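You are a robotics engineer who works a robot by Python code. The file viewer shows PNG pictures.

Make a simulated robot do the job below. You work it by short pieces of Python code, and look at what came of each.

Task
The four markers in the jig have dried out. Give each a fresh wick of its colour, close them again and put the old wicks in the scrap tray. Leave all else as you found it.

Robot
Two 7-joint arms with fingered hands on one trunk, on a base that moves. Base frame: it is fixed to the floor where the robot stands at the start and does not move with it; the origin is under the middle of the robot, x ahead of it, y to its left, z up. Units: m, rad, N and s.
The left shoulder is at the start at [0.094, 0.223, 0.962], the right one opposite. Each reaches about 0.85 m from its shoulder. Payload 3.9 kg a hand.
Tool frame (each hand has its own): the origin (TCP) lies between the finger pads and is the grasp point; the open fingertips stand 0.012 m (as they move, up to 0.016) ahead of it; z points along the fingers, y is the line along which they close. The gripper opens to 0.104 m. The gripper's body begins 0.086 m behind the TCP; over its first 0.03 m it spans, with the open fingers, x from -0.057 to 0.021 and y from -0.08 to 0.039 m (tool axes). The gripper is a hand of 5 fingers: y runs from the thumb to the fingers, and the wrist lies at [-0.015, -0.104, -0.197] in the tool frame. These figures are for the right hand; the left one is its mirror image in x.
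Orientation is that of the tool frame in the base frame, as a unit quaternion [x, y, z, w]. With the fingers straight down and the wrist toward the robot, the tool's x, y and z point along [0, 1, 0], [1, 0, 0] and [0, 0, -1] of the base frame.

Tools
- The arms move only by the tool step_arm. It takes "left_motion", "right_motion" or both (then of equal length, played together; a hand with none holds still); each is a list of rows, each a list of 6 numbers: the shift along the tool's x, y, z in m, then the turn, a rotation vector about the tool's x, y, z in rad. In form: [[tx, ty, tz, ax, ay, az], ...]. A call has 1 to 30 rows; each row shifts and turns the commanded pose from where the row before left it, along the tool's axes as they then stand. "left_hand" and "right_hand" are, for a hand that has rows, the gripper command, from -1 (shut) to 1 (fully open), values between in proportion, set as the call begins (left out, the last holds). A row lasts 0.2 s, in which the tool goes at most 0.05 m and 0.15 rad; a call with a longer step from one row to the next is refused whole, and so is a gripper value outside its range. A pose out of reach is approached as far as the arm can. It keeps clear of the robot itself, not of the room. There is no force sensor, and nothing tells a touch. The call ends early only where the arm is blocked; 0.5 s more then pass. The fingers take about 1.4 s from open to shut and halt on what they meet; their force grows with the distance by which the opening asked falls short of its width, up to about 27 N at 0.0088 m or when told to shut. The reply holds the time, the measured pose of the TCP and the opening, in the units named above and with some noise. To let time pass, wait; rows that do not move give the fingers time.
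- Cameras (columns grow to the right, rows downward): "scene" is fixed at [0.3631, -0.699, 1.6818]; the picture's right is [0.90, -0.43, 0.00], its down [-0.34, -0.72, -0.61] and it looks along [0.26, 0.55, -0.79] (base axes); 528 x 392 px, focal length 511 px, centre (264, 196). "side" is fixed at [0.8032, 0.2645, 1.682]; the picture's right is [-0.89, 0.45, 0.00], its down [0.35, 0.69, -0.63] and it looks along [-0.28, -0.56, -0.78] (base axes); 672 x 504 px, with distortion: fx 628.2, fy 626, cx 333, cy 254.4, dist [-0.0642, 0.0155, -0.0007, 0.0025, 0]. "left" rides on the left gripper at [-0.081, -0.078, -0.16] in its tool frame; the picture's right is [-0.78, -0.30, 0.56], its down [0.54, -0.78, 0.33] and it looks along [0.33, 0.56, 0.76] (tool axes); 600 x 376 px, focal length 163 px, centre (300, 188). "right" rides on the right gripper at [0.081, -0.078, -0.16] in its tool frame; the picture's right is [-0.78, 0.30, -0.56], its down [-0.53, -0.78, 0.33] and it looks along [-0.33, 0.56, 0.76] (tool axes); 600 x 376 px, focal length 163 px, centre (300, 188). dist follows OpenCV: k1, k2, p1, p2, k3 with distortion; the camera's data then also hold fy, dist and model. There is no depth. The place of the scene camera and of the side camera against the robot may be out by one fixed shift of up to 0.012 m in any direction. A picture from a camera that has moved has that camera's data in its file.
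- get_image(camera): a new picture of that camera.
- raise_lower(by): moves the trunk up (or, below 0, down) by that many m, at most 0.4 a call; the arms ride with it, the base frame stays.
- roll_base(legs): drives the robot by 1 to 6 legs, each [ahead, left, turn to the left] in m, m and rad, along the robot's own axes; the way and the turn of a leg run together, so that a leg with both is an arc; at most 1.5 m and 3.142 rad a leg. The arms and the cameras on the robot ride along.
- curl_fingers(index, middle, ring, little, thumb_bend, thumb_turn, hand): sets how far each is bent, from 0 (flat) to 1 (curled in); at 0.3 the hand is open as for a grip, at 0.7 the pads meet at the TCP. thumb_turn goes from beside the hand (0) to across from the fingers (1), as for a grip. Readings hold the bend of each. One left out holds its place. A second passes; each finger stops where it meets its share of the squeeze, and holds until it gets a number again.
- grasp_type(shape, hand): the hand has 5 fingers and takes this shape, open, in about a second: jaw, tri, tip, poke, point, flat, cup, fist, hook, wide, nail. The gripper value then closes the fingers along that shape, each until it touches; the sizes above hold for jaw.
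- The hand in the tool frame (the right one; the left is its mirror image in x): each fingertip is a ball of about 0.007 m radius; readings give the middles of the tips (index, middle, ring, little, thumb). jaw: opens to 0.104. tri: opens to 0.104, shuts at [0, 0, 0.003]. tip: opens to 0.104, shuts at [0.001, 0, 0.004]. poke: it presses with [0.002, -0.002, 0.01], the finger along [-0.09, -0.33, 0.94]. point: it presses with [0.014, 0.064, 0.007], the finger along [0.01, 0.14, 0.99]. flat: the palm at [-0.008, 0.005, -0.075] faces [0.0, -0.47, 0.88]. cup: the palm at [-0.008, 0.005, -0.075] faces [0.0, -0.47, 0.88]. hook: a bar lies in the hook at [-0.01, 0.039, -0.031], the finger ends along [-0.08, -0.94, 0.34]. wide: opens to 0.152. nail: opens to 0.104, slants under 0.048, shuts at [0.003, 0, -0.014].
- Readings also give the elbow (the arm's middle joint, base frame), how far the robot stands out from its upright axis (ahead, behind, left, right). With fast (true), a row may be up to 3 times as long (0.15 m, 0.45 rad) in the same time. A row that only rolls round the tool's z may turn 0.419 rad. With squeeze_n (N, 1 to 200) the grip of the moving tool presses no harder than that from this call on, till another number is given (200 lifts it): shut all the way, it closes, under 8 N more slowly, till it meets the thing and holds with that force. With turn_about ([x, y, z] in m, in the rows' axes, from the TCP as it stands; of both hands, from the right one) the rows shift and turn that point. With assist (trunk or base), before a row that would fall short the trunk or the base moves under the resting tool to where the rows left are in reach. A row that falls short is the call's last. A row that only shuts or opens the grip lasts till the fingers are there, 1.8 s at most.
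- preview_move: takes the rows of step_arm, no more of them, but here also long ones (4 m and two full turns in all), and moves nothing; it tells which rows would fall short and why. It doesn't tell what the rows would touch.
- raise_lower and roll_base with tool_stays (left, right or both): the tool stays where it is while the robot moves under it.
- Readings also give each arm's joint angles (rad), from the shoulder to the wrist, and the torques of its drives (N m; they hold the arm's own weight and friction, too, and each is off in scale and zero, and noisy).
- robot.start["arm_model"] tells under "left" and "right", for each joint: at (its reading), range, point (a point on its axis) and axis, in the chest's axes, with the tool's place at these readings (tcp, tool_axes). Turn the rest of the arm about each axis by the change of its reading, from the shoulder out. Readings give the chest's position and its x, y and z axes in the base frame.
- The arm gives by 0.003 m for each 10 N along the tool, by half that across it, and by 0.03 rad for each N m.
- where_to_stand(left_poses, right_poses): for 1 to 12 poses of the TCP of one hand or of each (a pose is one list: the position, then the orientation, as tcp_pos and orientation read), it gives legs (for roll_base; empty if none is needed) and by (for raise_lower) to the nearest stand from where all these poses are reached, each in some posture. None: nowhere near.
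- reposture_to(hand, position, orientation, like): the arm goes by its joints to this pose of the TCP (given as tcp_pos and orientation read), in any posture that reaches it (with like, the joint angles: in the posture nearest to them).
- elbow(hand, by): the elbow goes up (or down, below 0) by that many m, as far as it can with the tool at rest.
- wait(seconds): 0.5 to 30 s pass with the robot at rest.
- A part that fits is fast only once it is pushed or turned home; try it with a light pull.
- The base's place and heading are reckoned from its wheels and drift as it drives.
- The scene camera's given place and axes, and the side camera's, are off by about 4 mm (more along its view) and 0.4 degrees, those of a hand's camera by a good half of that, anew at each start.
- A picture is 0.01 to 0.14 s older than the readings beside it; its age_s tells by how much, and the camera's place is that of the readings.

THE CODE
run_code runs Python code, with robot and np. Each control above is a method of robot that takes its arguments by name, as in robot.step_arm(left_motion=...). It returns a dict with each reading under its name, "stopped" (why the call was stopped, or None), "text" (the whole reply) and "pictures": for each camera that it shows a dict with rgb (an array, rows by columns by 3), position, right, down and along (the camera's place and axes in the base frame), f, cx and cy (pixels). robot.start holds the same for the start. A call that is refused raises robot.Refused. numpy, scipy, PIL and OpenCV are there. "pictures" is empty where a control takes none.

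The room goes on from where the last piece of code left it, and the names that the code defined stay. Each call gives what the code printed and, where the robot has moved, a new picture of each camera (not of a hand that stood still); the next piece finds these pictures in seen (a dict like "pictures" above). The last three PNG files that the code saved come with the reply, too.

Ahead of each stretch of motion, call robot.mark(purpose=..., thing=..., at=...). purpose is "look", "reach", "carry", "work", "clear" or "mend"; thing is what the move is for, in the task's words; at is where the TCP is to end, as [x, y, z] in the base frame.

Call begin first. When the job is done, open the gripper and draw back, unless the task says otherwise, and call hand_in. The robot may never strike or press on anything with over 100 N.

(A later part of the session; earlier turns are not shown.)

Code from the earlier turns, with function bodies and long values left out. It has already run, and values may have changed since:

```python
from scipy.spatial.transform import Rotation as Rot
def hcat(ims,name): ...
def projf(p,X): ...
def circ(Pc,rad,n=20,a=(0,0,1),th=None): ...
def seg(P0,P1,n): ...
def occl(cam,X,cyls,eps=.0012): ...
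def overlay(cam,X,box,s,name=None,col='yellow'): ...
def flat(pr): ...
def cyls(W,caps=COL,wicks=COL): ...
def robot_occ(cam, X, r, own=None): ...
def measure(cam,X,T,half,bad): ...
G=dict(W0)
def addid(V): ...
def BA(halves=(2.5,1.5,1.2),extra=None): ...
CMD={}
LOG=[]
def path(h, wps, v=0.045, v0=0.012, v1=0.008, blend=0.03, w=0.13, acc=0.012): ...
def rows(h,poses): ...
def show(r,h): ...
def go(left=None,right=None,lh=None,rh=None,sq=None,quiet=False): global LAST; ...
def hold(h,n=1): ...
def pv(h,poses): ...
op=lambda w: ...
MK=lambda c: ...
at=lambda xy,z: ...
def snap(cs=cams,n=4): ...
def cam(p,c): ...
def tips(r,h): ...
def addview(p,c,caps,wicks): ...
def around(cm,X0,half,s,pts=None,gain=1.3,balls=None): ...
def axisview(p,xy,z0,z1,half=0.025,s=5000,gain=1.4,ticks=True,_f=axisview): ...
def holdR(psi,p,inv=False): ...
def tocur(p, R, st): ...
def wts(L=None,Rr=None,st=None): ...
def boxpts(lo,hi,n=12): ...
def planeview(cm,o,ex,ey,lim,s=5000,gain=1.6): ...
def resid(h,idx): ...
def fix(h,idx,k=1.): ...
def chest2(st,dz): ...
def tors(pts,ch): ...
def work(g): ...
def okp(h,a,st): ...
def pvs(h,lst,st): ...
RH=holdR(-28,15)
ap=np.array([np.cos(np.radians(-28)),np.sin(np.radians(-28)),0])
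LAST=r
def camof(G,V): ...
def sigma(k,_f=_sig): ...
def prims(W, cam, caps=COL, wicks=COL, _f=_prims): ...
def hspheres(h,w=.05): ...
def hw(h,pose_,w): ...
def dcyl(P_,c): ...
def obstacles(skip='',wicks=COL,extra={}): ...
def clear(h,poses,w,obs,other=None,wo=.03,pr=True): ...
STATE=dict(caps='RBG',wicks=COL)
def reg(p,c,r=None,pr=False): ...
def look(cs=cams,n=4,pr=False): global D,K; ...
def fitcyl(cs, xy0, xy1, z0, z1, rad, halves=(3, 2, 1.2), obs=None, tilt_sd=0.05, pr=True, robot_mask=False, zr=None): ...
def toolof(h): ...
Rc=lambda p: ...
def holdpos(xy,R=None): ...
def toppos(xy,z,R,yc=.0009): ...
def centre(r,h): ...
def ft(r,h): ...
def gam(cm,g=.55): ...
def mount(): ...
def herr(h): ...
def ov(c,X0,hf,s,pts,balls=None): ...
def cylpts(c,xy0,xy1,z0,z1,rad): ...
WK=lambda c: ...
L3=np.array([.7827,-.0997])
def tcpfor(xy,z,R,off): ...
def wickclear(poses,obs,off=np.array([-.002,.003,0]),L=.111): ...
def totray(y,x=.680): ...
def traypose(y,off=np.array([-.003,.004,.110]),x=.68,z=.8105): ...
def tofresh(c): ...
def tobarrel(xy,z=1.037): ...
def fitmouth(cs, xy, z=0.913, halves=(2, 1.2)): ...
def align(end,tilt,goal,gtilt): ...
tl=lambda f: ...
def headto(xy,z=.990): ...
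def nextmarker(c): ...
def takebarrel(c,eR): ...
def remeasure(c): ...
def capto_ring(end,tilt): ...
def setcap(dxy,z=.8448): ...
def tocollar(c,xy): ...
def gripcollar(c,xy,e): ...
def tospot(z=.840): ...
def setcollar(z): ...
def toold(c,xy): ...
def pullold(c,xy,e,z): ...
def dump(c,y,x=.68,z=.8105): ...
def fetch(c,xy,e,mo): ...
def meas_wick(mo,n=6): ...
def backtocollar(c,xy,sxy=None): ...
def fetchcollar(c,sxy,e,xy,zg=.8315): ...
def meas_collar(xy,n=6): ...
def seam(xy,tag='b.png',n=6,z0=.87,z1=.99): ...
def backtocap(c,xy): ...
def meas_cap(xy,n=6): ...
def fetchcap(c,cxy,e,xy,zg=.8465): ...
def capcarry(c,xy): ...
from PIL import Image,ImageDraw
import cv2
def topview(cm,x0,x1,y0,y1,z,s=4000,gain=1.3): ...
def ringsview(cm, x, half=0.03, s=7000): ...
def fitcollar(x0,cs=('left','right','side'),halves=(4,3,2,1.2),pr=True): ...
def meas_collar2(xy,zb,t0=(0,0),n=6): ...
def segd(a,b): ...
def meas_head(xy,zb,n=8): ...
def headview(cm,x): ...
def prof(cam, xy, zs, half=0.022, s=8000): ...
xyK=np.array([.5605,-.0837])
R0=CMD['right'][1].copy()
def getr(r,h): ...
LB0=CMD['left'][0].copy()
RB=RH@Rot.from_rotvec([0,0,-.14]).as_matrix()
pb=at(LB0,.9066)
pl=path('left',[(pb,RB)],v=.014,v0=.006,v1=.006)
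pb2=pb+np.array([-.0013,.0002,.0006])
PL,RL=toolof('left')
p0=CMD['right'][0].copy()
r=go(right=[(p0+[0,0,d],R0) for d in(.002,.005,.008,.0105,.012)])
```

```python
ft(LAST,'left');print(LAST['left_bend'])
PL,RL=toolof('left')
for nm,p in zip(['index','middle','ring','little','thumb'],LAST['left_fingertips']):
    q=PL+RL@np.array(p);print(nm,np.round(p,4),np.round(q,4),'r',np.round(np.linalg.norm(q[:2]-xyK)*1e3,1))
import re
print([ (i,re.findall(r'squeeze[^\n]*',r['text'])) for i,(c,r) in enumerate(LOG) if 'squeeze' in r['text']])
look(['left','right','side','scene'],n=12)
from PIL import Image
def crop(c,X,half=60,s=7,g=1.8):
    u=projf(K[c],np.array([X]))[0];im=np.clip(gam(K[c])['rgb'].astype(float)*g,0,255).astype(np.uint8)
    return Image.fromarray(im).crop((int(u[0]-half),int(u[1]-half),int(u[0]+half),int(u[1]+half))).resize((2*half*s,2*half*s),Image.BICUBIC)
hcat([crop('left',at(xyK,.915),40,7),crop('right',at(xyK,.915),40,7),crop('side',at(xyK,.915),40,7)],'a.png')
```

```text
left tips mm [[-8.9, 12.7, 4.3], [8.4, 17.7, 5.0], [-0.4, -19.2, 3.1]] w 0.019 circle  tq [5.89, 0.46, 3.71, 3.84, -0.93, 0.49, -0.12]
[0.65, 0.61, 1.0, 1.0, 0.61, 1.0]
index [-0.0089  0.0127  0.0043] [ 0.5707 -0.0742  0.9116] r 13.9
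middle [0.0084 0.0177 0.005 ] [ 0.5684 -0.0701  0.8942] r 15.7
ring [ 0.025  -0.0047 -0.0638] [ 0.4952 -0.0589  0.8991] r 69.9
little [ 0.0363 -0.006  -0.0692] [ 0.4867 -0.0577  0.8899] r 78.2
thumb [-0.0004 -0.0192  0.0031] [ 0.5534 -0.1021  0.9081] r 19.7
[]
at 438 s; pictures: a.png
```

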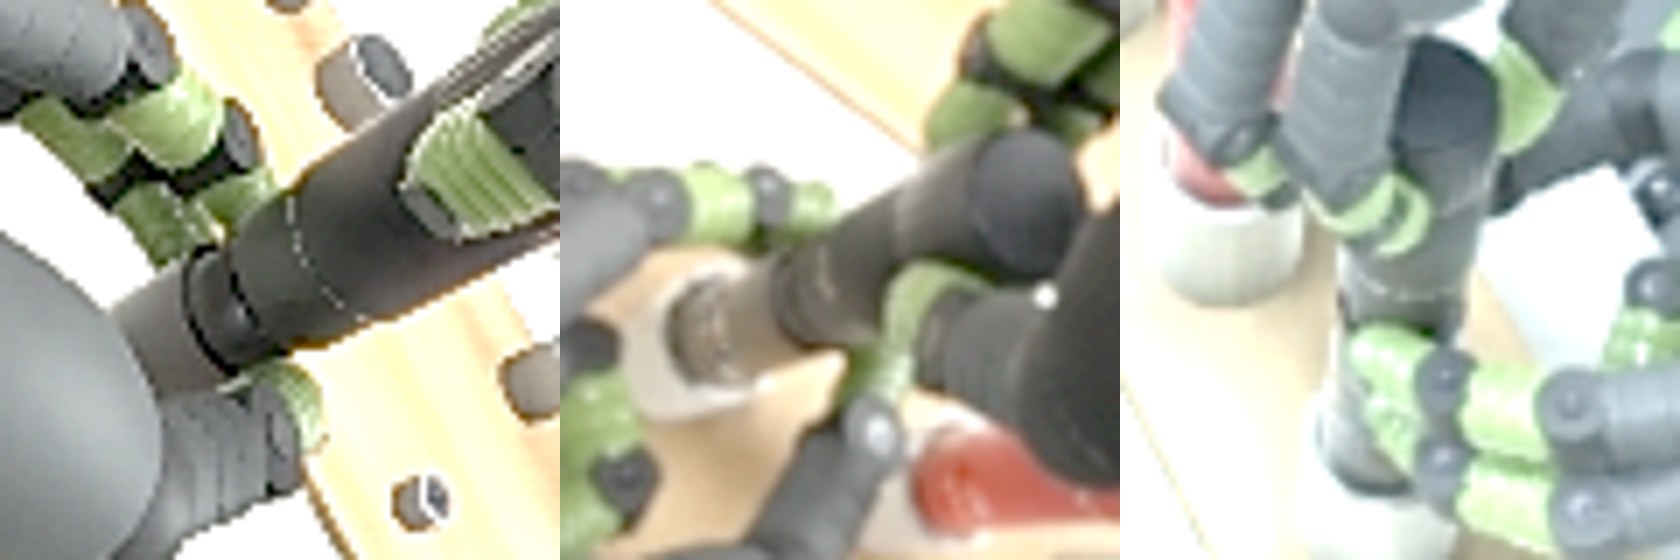

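```python
pb3=pb2+[0,0,.0058]
robot.mark(purpose='mend',thing='black marker collar: pinch its band higher, clear of the barrel',at=pb3.tolist())
r=go(left=[(pb2,RB),(pb2+[0,0,.002],RB),(pb3,RB)],lh=op(.033))
bx,b1,c1=meas_head(xyK,.916)
print(prof('left',xyK,[.885,.892,.92,.925,.94,.945]))
```

```text
left t 439.6 tcp [ 0.5592 -0.0848  0.9124] err mm [ 2.4  1.2 -0.6] rot mrad [-1. -0.  1.] w 0.0332 stopped None
 cam-based right err mm [1.6 0.4 0.9] rot [ 3.8  0.7 -1.1]
axis z0.872 [ 0.5605 -0.0835] z0.900 [ 0.5608 -0.0837] r 0.0120 tilt mrad [ 9. -7.] sd [0.3 0.3 0.3 0.2] {'left': (18, 0.21), 'right': (24, 0.08), 'side': (20, 0.57)}
axis z0.917 [ 0.5609 -0.0835] z0.930 [ 0.5607 -0.0833] r 0.0125 tilt mrad [-14.  15.] sd [0.2 0.2 0.2 0.2] {'left': (24, 0.17), 'right': (24, 0.12), 'side': (24, 0.56)}
axis z0.934 [ 0.5604 -0.0835] z0.976 [ 0.5589 -0.0847] r 0.0136 tilt mrad [-35. -29.] sd [0.4 0.2 0.5 0.4] {'left': (24, 0.07), 'right': (11, 0.23), 'side': (12, 0.1)}
band - neck mm [-0.1  0.4] cap line at band [-0.1  0.6]
[(0.885, -12.2, 13.7, 0.77), (0.892, -12.1, 12.9, 0.43), (0.92, -12.8, 12.3, -0.25), (0.925, -12.7, 12.5, -0.13), (0.94, -13.6, 13.7, 0.04), (0.945, -13.3, 13.8, 0.24)]
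at 440 s; pictures: scene, left, side, b.png
```

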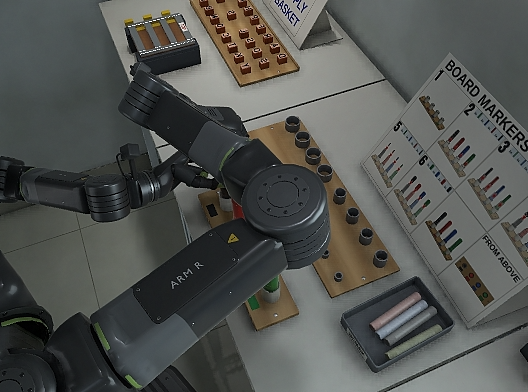

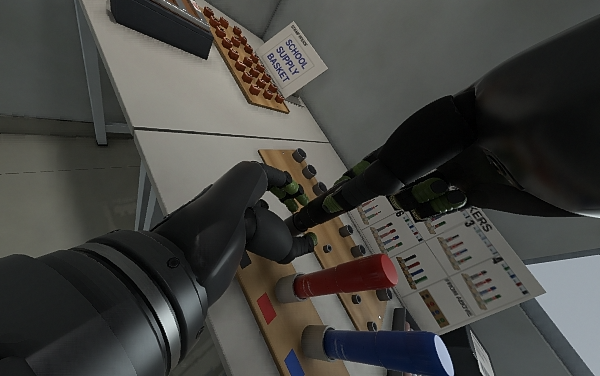

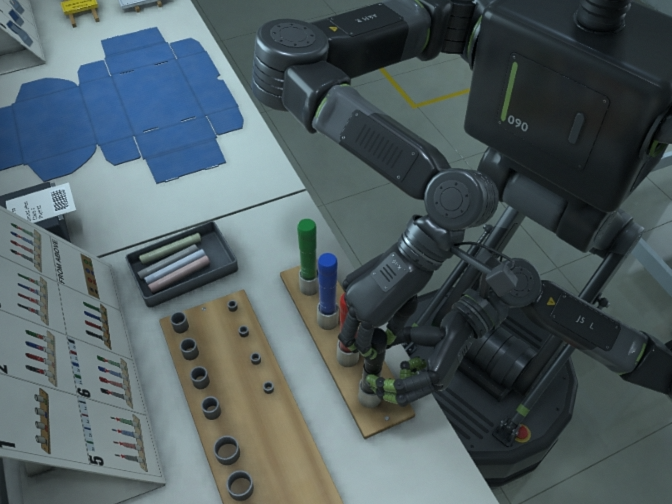

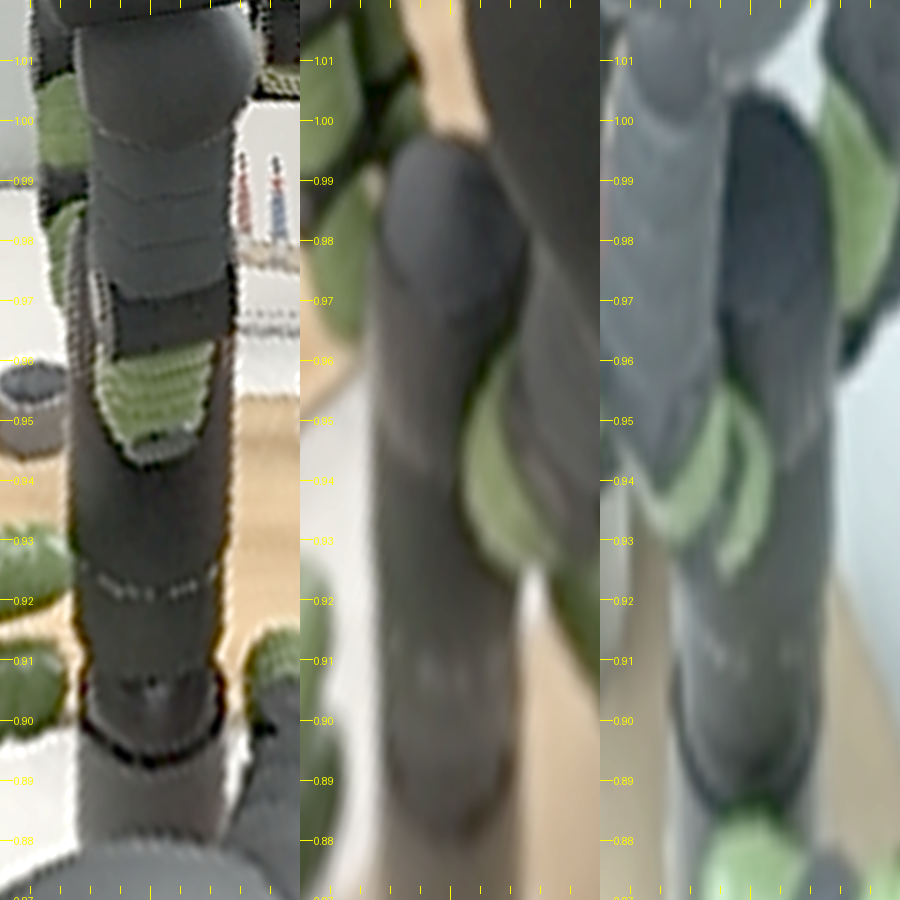

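```python
p0=CMD['right'][0].copy();pt=p0+[0,-.0003,-.0068]
robot.mark(purpose='mend',thing='black marker collar: part-way onto the neck',at=pt.tolist())
r=go(right=[(p0+[0,-.0003,-.002],R0),(p0+[0,-.0003,-.0045],R0),(pt,R0)])
e=seam(xyK,z0=.87,z1=.98);herr('left')
```

```text
right t 440.5 tcp [ 0.5564 -0.0847  0.9656] err mm [ 0.6 -0.1  1.2] rot mrad [ 4. -1.  0.] w 0.0184 stopped None
 cam-based right err mm [1.7 0.4 0.4] rot [ 4.2  1.4 -1.9]
 cam-based left err mm [ 2.1  2.7 -1. ] rot [-0.2  0.5  0.2]
at 440 s; pictures: scene, right, side, b.png
```

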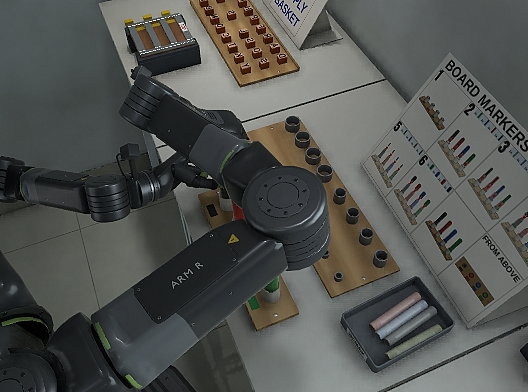

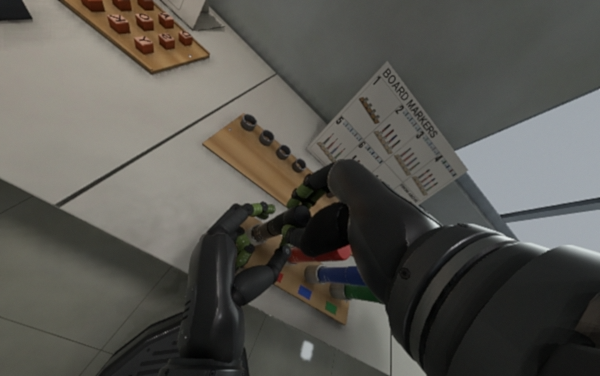

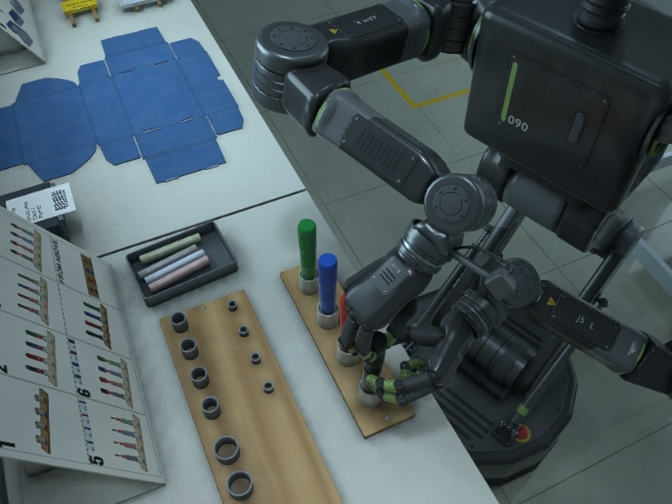

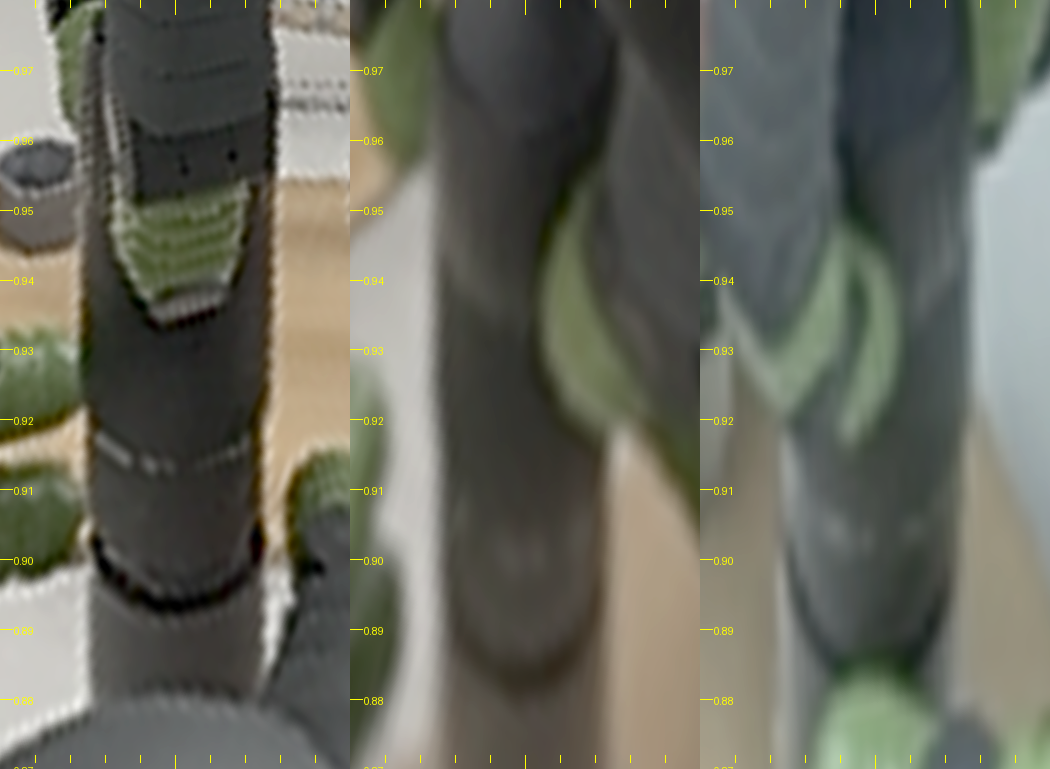

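```python
robot.mark(purpose='mend',thing='black marker collar: pinch its band',at=pb3.tolist())
r=go(left=hold('left'),lh=op(.015));ft(r,'left')
look(['left','right','side'],n=4);herr('left');herr('right')
A=axisview(gam(K['left']),xyK,.87,.98,half=.025,s=7000,gain=1.3)
p0=CMD['right'][0].copy()
robot.mark(purpose='mend',thing='cap of the black marker: pull it off the collar',at=(p0+[0,0,.008]).tolist())
r=go(right=[(p0+[0,0,d],R0) for d in(.002,.0045,.0065,.008)]);ft(r,'right');ft(r,'left')
look(['left','right','side'],n=6);herr('left');herr('right')
hcat([A]+[axisview(gam(K[k]),xyK,.87,.98,half=.025,s=7000,gain=1.3) for k in('left','right','side')],'b.png')
```

```text
left t 441.8 tcp [ 0.5596 -0.0851  0.9127] err mm [ 2.8  0.9 -0.3] rot mrad [ 2. -1.  1.] w 0.0204 stopped None
left tips mm [[-8.8, 15.6, 4.8], [9.3, 18.0, 3.5], [0.3, -17.2, 1.8]] w 0.0204 circle  tq [5.73, 0.42, 3.72, 4.35, -0.74, 0.62, -0.02]
 cam-based left err mm [ 2.5  2.7 -0.7] rot [ 2.6 -0.7  0.9]
 cam-based right err mm [1.4 0.5 0.4] rot [ 4.2  2.4 -1.2]
right t 443.2 tcp [ 0.5582 -0.0839  0.9713] err mm [ 2.4  0.7 -1.1] rot mrad [2. 1. 0.] w 0.0176 stopped None
right tips mm [[7.7, 15.2, 3.3], [-8.1, 16.5, 4.7], [-0.7, -14.9, 3.5]] w 0.0176 circle (array([-1.4,  1.5]), 16.4) tq [19.94, 1.14, 8.17, -0.06, -2.51, 0.17, 0.14]
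left tips mm [[-8.8, 15.6, 4.8], [8.3, 17.8, 3.9], [-1.3, -17.3, 3.2]] w 0.0202 circle  tq [4.91, 1.43, 1.87, 2.37, 0.45, 0.22, -0.12]
 cam-based left err mm [2.4 3.  2.1] rot [ 1.8 -7.2 -2. ]
 cam-based right err mm [ 1.4  1.  -1.5] rot [ 2.3  1.8 -0.1]
at 443 s; pictures: scene, right, left, side, b.png
```

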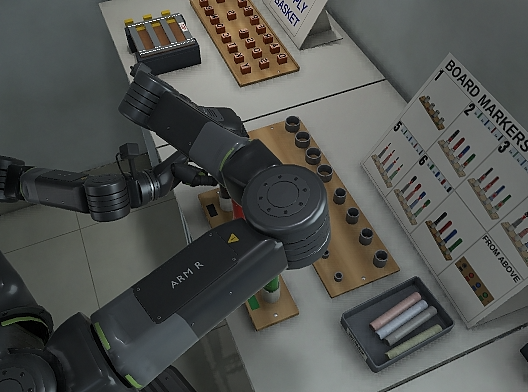

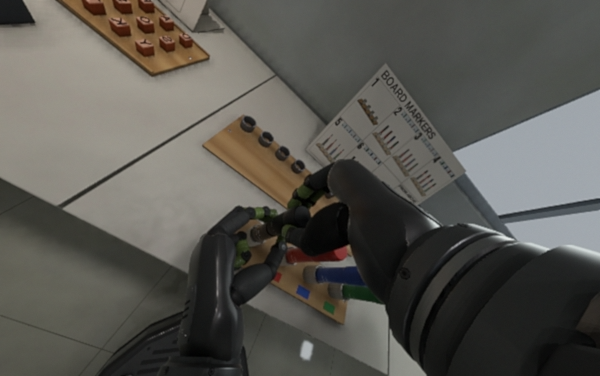

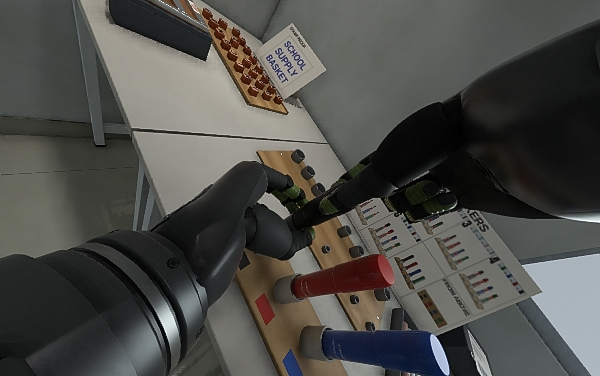

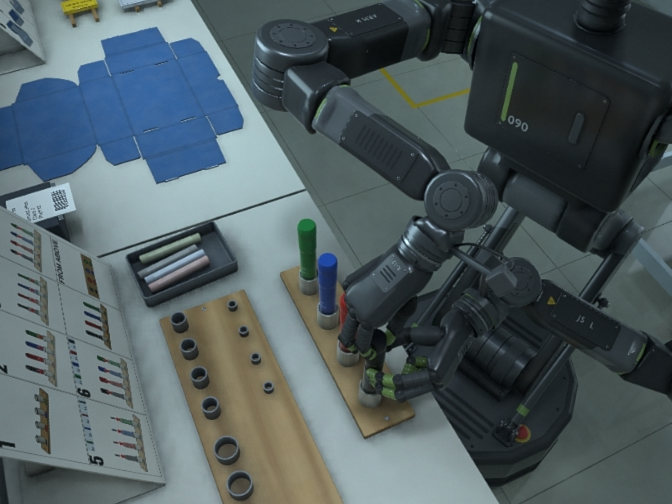

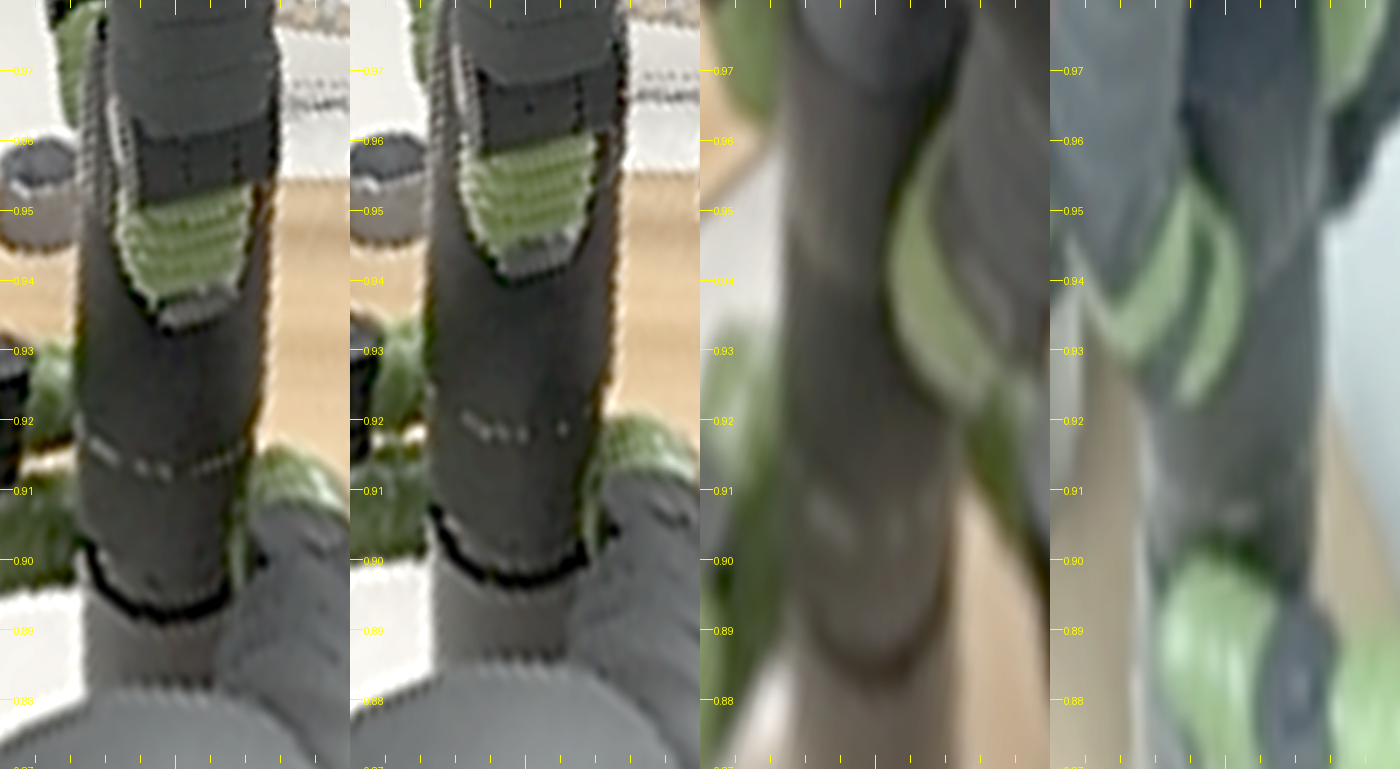

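```python
p0=CMD['right'][0].copy();l0=CMD['left'][0].copy()
robot.mark(purpose='mend',thing='cap of the black marker: pull it off the collar',at=(p0+[0,0,.0035]).tolist())
r=go(right=[(p0+[0,0,d],R0) for d in(.0012,.0024,.0035)],left=[(l0-[0,0,d],RB) for d in(.0012,.0024,.0035)]);ft(r,'right');ft(r,'left')
e=seam(xyK,z0=.87,z1=.98);herr('left')
```

```text
left t 444.3 tcp [ 0.5587 -0.0851  0.912 ] err mm [1.9 0.9 2.5] rot mrad [-0. -5.  0.] w 0.0202 stopped None
right t 444.3 tcp [ 0.5573 -0.0855  0.9772] err mm [ 1.5 -0.9  1.3] rot mrad [2. 1. 0.] w 0.0192 stopped None
right tips mm [[9.1, 14.6, 2.7], [-8.6, 17.0, 2.8], [0.0, -16.8, 3.3]] w 0.0192 circle (array([-1.8,  0.7]), 17.6) tq [16.3, 0.87, 5.97, 0.18, -1.21, 0.18, 0.02]
left tips mm [[-8.8, 15.6, 4.8], [8.3, 17.8, 3.9], [-0.4, -17.7, 2.5]] w 0.0202 circle  tq [4.78, 0.57, 2.89, 3.41, -0.13, 0.22, -0.07]
 cam-based right err mm [1.6 0.  0.5] rot [ 3.5 -0.4 -0.7]
 cam-based left err mm [2.6 2.1 1. ] rot [ 0.4 -5.  -0.5]
at 444 s; pictures: scene, right, left, side, b.png
```

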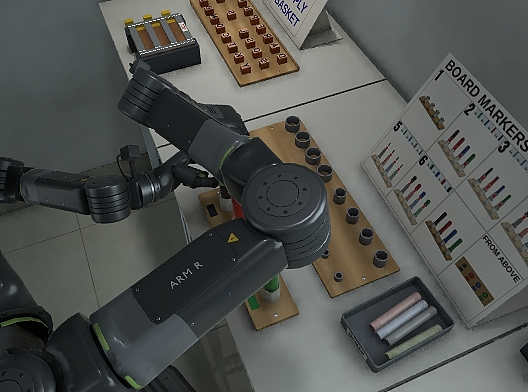

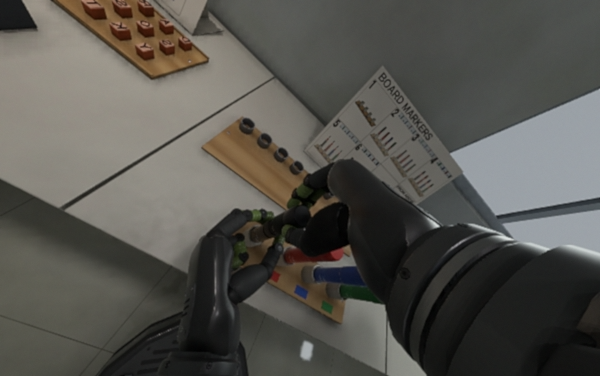

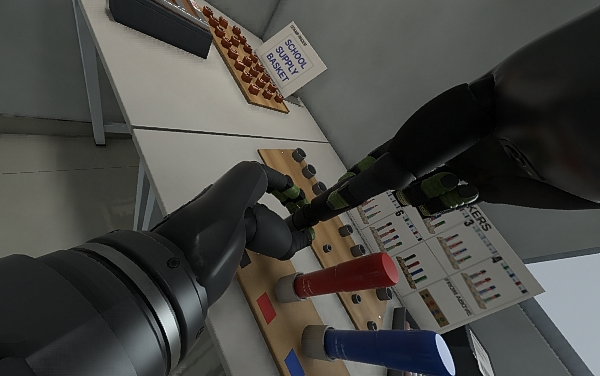

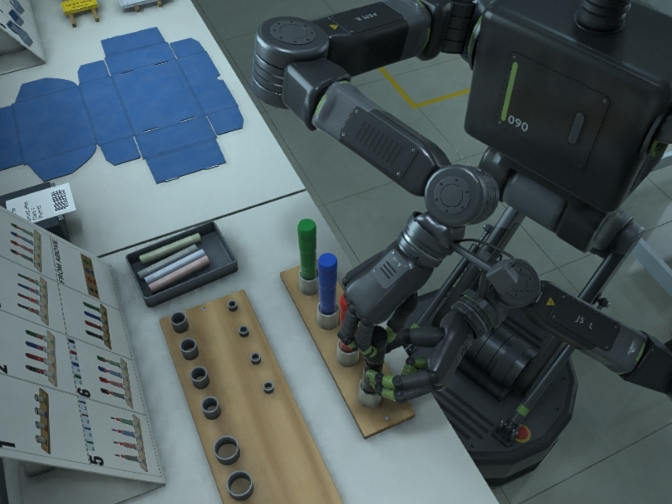

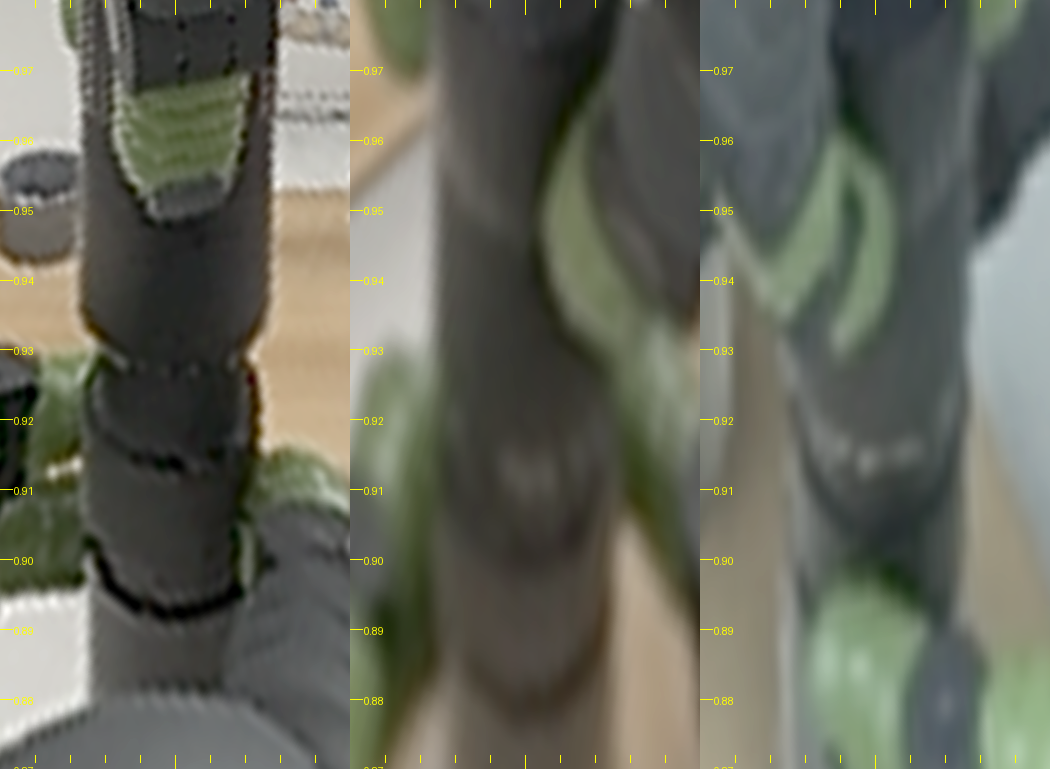

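```python
STATE['caps']='RBG'
cx,e=capcarry('K',xyK)
```

```text
axis z0.936 [ 0.5597 -0.0837] z0.976 [ 0.5592 -0.0844] r 0.0135 tilt mrad [-13. -19.] sd [0.3 0.2 0.4 0.3] {'left': (24, 0.1), 'right': (14, 0.17), 'side': (14, 0.27)}
right 13 rows; clearance mm [('old', 14, 0), ('markerR', 40, 0), ('hand', 45, 0), ('table', 58, 12)]
  wick clearance [('old', -10, 0), ('markerR', 53, 0), ('sleeveK', 95, 0)]
right t 447.5 tcp [ 0.7813 -0.1007  0.8777] err mm [ 1.8 -0.9  0.7] rot mrad [-0.  2. -0.] w 0.0182 stopped None
right tips mm [[8.4, 15.1, 3.2], [-7.9, 16.7, 4.3], [-0.6, -15.9, 3.1]] w 0.0182 circle (array([-1.2,  1.1]), 17.0) tq [20.58, -1.15, 4.68, 0.42, -1.0, -0.3, 0.03]
 cam-based right err mm [2.1 0.4 0.5] rot [ 0.   3.9 -0.7]
axis z0.838 [ 0.7825 -0.0989] z0.870 [ 0.7827 -0.0988] r 0.0142 tilt mrad [8. 3.] sd [0.4 0.4 0.6 0.5] {'right': (8, 0.13), 'side': (4, 0.76), 'scene': (7, 0.37)}
off mm [-0.2  0.8] tool says [ 0.7844 -0.0988  0.8356]
at 447 s; pictures: scene, right, side, a.png
```

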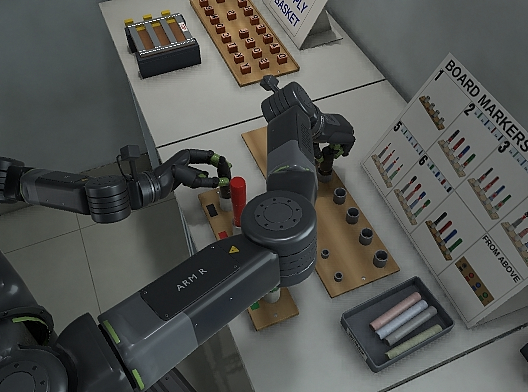

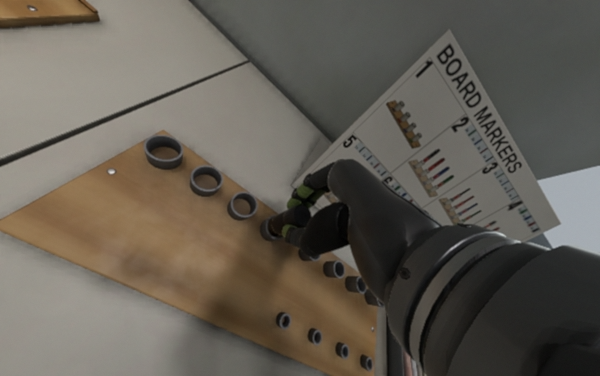

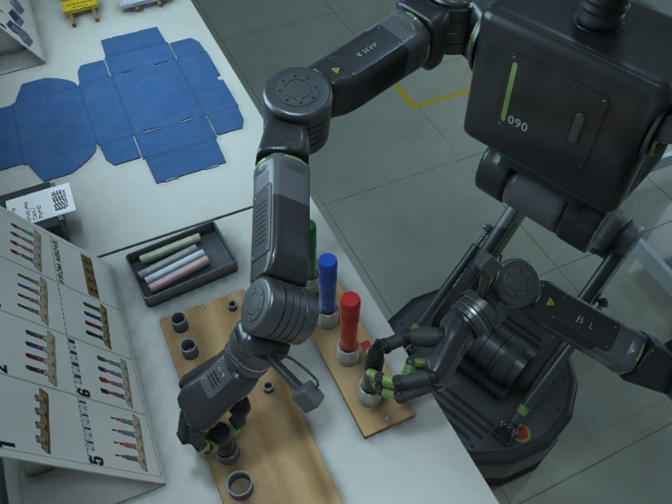

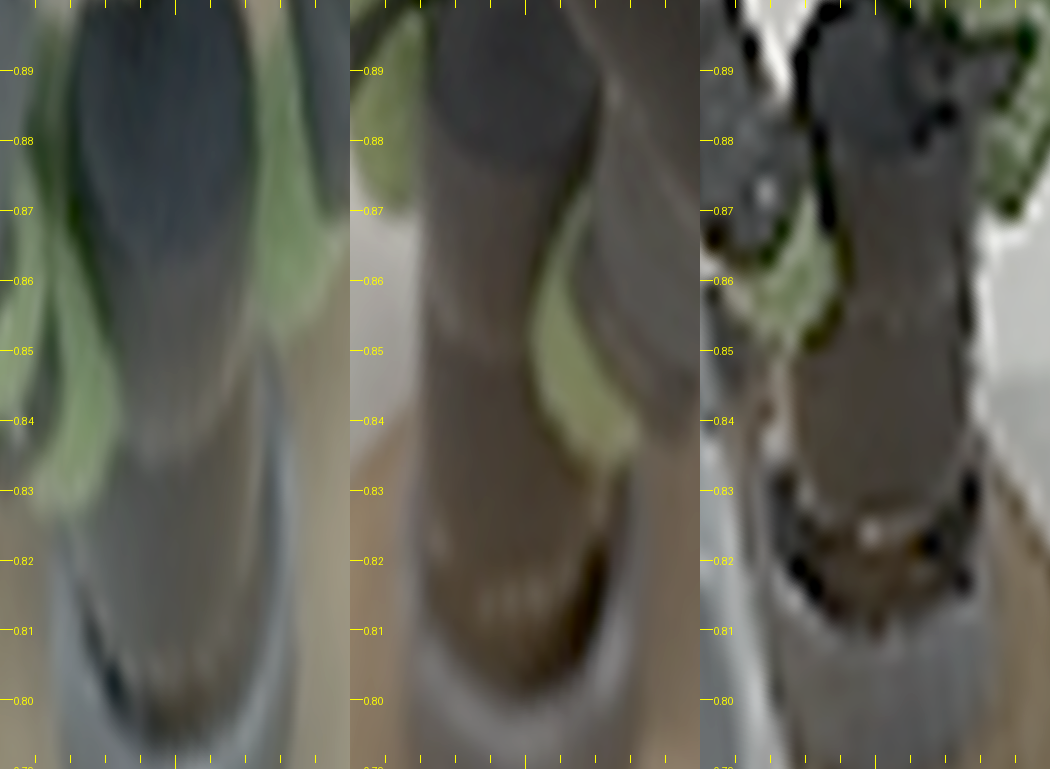

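```python
def unwrap(Kc,xy,z0=.846,z1=.90,r=.0123,s=6000,g=1.6):
    az=np.radians(np.arange(0,360,1.0));zs=np.arange(z1,z0,-1/s)
    A_,Z_=np.meshgrid(az,zs);X=np.stack([xy[0]+r*np.cos(A_),xy[1]+r*np.sin(A_),Z_],-1).reshape(-1,3)
    u=projf(Kc,X).reshape(len(zs),360,2).astype(np.float32)
    im=cv2.remap(np.asarray(Kc['rgb'],np.float32),u[...,0],u[...,1],cv2.INTER_CUBIC)
    n=np.stack([np.cos(A_),np.sin(A_),0*A_],-1).reshape(-1,3);vis=((Kc['position']-X)*n).sum(1).reshape(len(zs),360)>0
    im=np.clip(im*g,0,255)*vis[...,None]
    I=Image.fromarray(im.astype(np.uint8));d=ImageDraw.Draw(I)
    for a in range(0,360,30):d.line([(a,0),(a,8)],fill='yellow');d.text((a+1,9),str(a),fill='yellow')
    return I
import cv2
from PIL import ImageDraw
look(['left','side','scene'],n=12)
rowsI=[]
for cam in('left','side','scene'):
    rowsI.append(np.concatenate([np.array(unwrap(K[cam],MK(c) if c!='K' else xyK,g=2.2 if c=='K' else 1.5)) for c in 'KRBG'],1))
Image.fromarray(np.concatenate(rowsI,0)).save('a.png')
Rz=lambda a:Rot.from_rotvec([0,0,np.radians(a)]).as_matrix()
RT=Rz(-28)@RH
pl=path('left',[(at(LB0,.8769),RT)],v=.012,v0=.006,v1=.006,w=.12)
print(len(pl));pv('left',pl)
```

```text
5
every row is in reach
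left fingertips at the last pose, as now bent (base frame): [[0.575, -0.083, 0.885], [0.574, -0.076, 0.868], [0.515, -0.03, 0.87], [0.511, -0.025, 0.859], [0.546, -0.098, 0.876]]
at 447 s; pictures: scene, side, a.png
```

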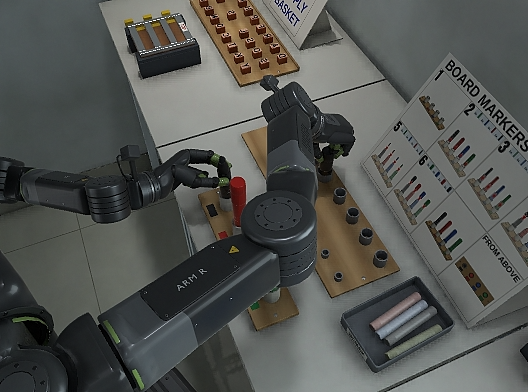

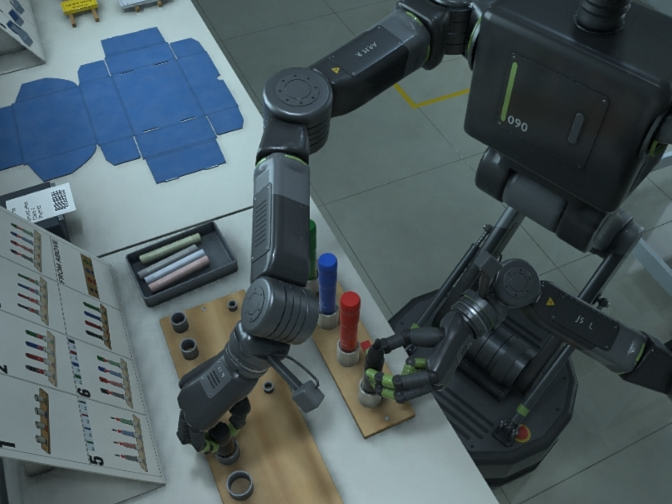

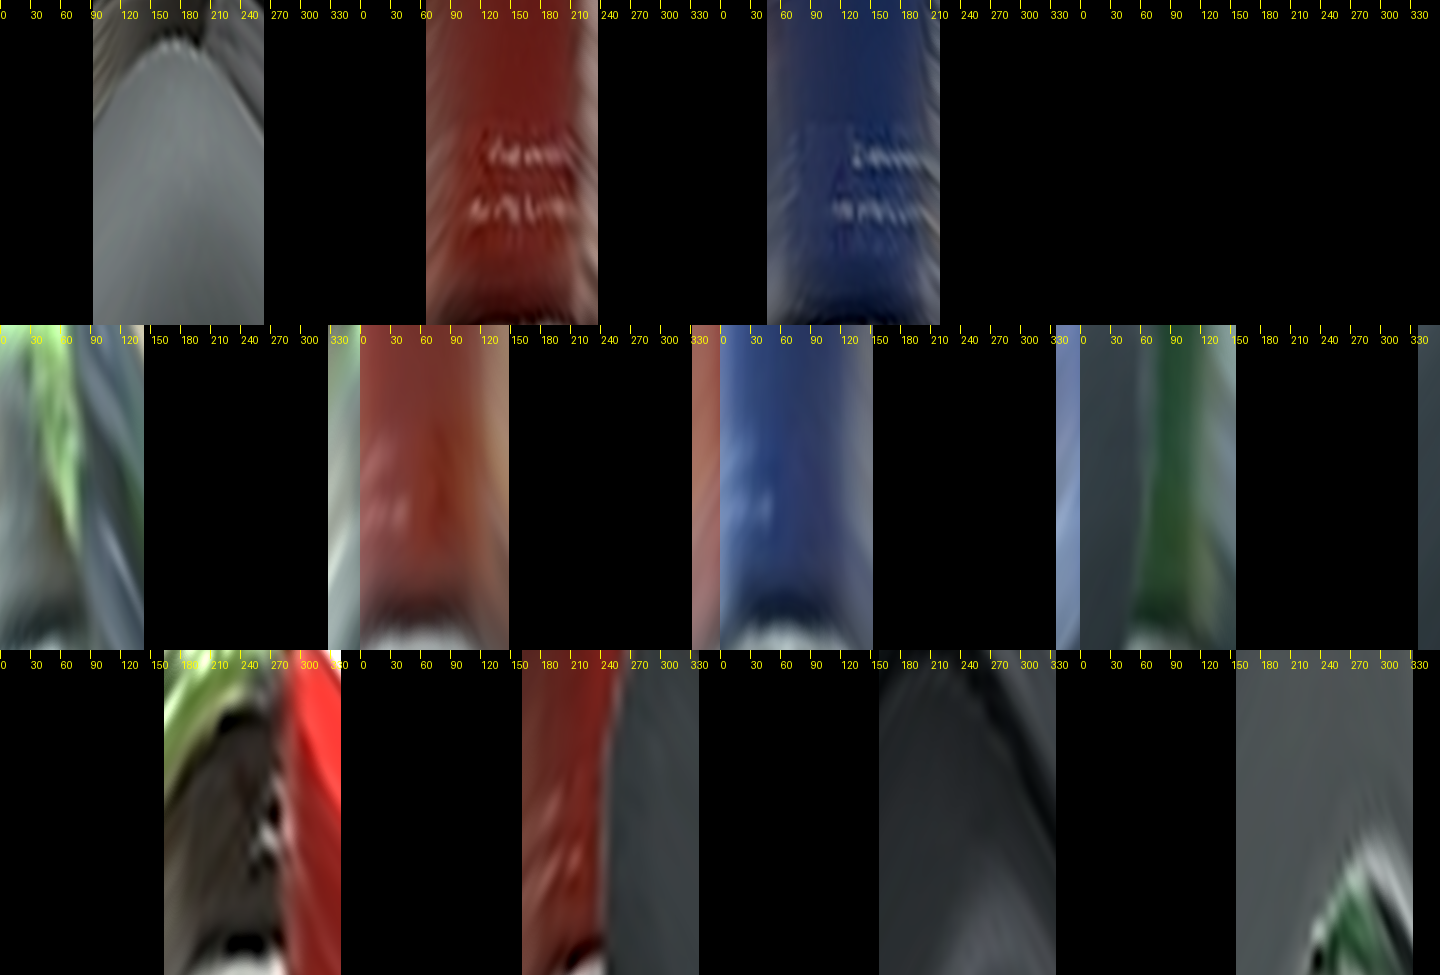

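```python
RT=Rz(-33)@RH;LT=np.array([.5577,-.0855,.8769])
l0=CMD['left'][0].copy()
pre=[(l0-[0,0,.0015],RB),(l0-[0,0,.003],RB),(l0-[0,0,.004],RB)]
sv=CMD['left'];CMD['left']=[pre[-1][0],RB]
pl=pre+path('left',[(LT,RT)],v=.012,v0=.006,v1=.006,w=.125);CMD['left']=sv
p0=CMD['right'][0]+np.array([0,-.0005,0])
pr_=path('right',[(p0-[0,0,.003],None),(at(p0,.8443),None)],v=.01,v0=.003,v1=.004,blend=.002,acc=.003)
print(len(pl),len(pr_));pv('left',pl)
robot.mark(purpose='mend',thing='cap of the black marker into its ring; left hand down to the barrel',at=at(p0,.8443).tolist())
r=go(left=pl,right=pr_,lh=op(.036));ft(r,'right')
look(n=8);herr('left');herr('right')
PL,RL=toolof('left');print('left tcp - axis',(PL[:2]-xyK)*1e3)
hcat([axisview(gam(K[k]),L3,.79,.89,half=.025,s=6000,gain=1.2) for k in('side','right')]+[axisview(gam(K[k]),xyK,.87,.97,half=.025,s=6000,gain=1.3) for k in('left','side')],'b.png')
hcat([unwrap(K['left'],xyK,g=2.2),unwrap(K['left'],MK('R'),g=1.5)],'a.png')
```

```text
9 5
every row is in reach
left fingertips at the last pose, as now bent (base frame): [[0.575, -0.084, 0.885], [0.574, -0.077, 0.868], [0.52, -0.026, 0.87], [0.516, -0.021, 0.859], [0.544, -0.097, 0.876]]
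left t 450.0 tcp [ 0.5585 -0.0837  0.877 ] err mm [0.8 1.8 0.1] rot mrad [-1. -4. -2.] w 0.0374 stopped None
right t 450.0 tcp [ 0.7807 -0.1002  0.8463] err mm [1.2 0.1 2. ] rot mrad [-0.  2. -0.] w 0.0193 stopped None
right tips mm [[8.4, 15.1, 3.2], [-8.9, 16.9, 3.2], [-0.6, -15.9, 3.1]] w 0.0193 circle (array([-1.8,  1.3]), 17.2) tq [19.95, -1.05, 4.21, 0.35, -0.87, -0.23, 0.0]
Traceback (most recent call last):
  File "code208", line 11, in <module>
    look(n=8);herr('left');herr('right')
    ~~~~^^^^^
  File "code31", line 24, in look
    D=snap(cs,n);K={c:reg(D[c],c,pr=pr) for c in cs};return K
                      ~~~^^^^^^^^^^^^^^
  File "code31", line 10, in reg
    c0=cam(p,c)
TypeError: 'str' object is not callable
at 450 s; pictures: scene, right, left, side
```

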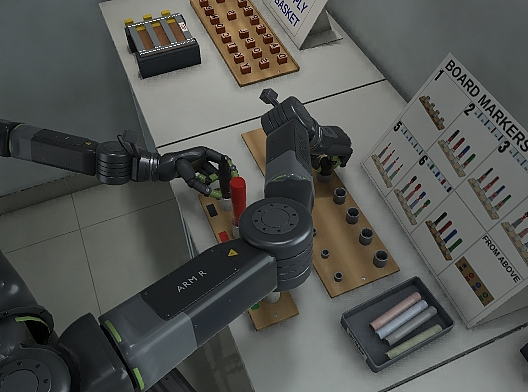

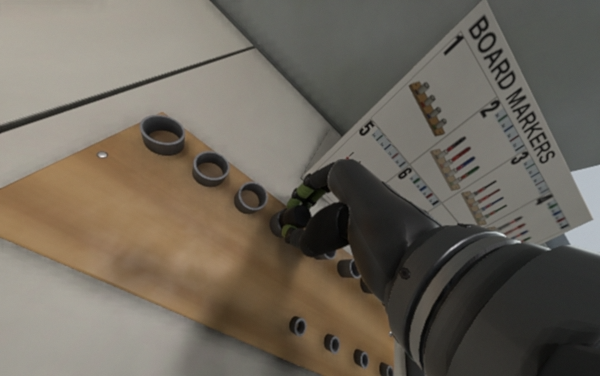

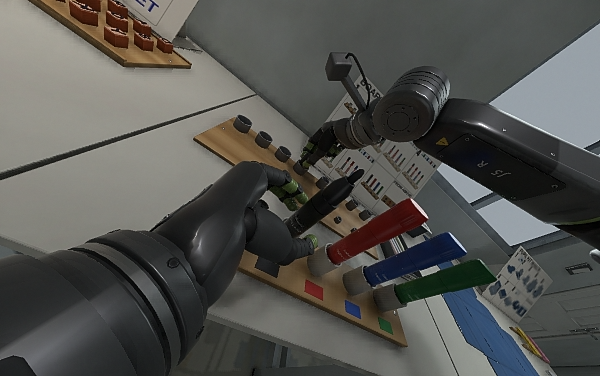

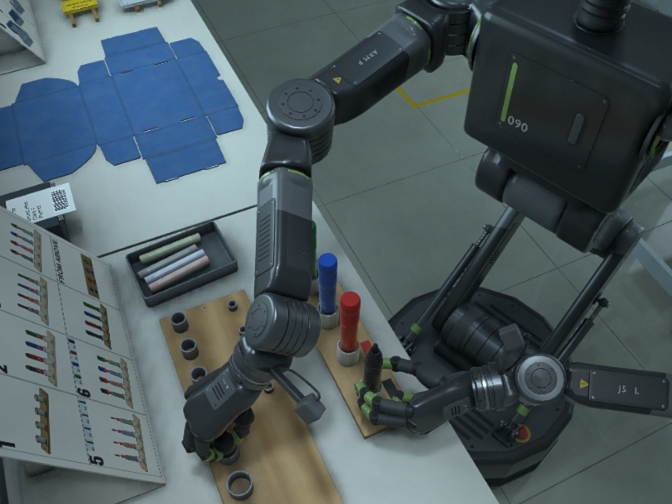

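```python
import linecache
found=[]
for k,v in list(linecache.cache.items()):
    if k.startswith('code') and len(v)>=3:
        src=''.join(v[2])
        if re.search(r'^def cam\(|^cam\s*=',src,re.M):found.append((k,src))
print([k for k,_ in found])
import ast
for k,src in found:
    for n in ast.parse(src).body:
        if isinstance(n,ast.FunctionDef) and n.name=='cam':
            print(k);print(ast.get_source_segment(src,n))
```

```text
['code14']
code14
at 450 s; pictures: none, as the robot has not moved
```

```python
def cam(p,c): return camof(G,dict(p=p,c=c))
look(n=8);herr('left');herr('right')
PL,RL=toolof('left');print('left tcp - axis',(PL[:2]-xyK)*1e3)
hcat([axisview(gam(K[k]),L3,.79,.89,half=.025,s=6000,gain=1.2) for k in('side','right','left')]+[axisview(gam(K[k]),xyK,.87,.97,half=.025,s=6000,gain=1.3) for k in('left','side')],'b.png')
hcat([unwrap(K['left'],xyK,g=2.2),unwrap(K['left'],MK('R'),g=1.5)],'a.png')
```

```text
cam-based left err mm [0.  3.2 0.5] rot [-1.2 -5.2 -3.4]
 cam-based right err mm [0.8 0.6 1.2] rot [-0.1  3.7 -0.9]
left tcp - axis [-2.7508  1.4086]
at 450 s; pictures: b.png, a.png
```

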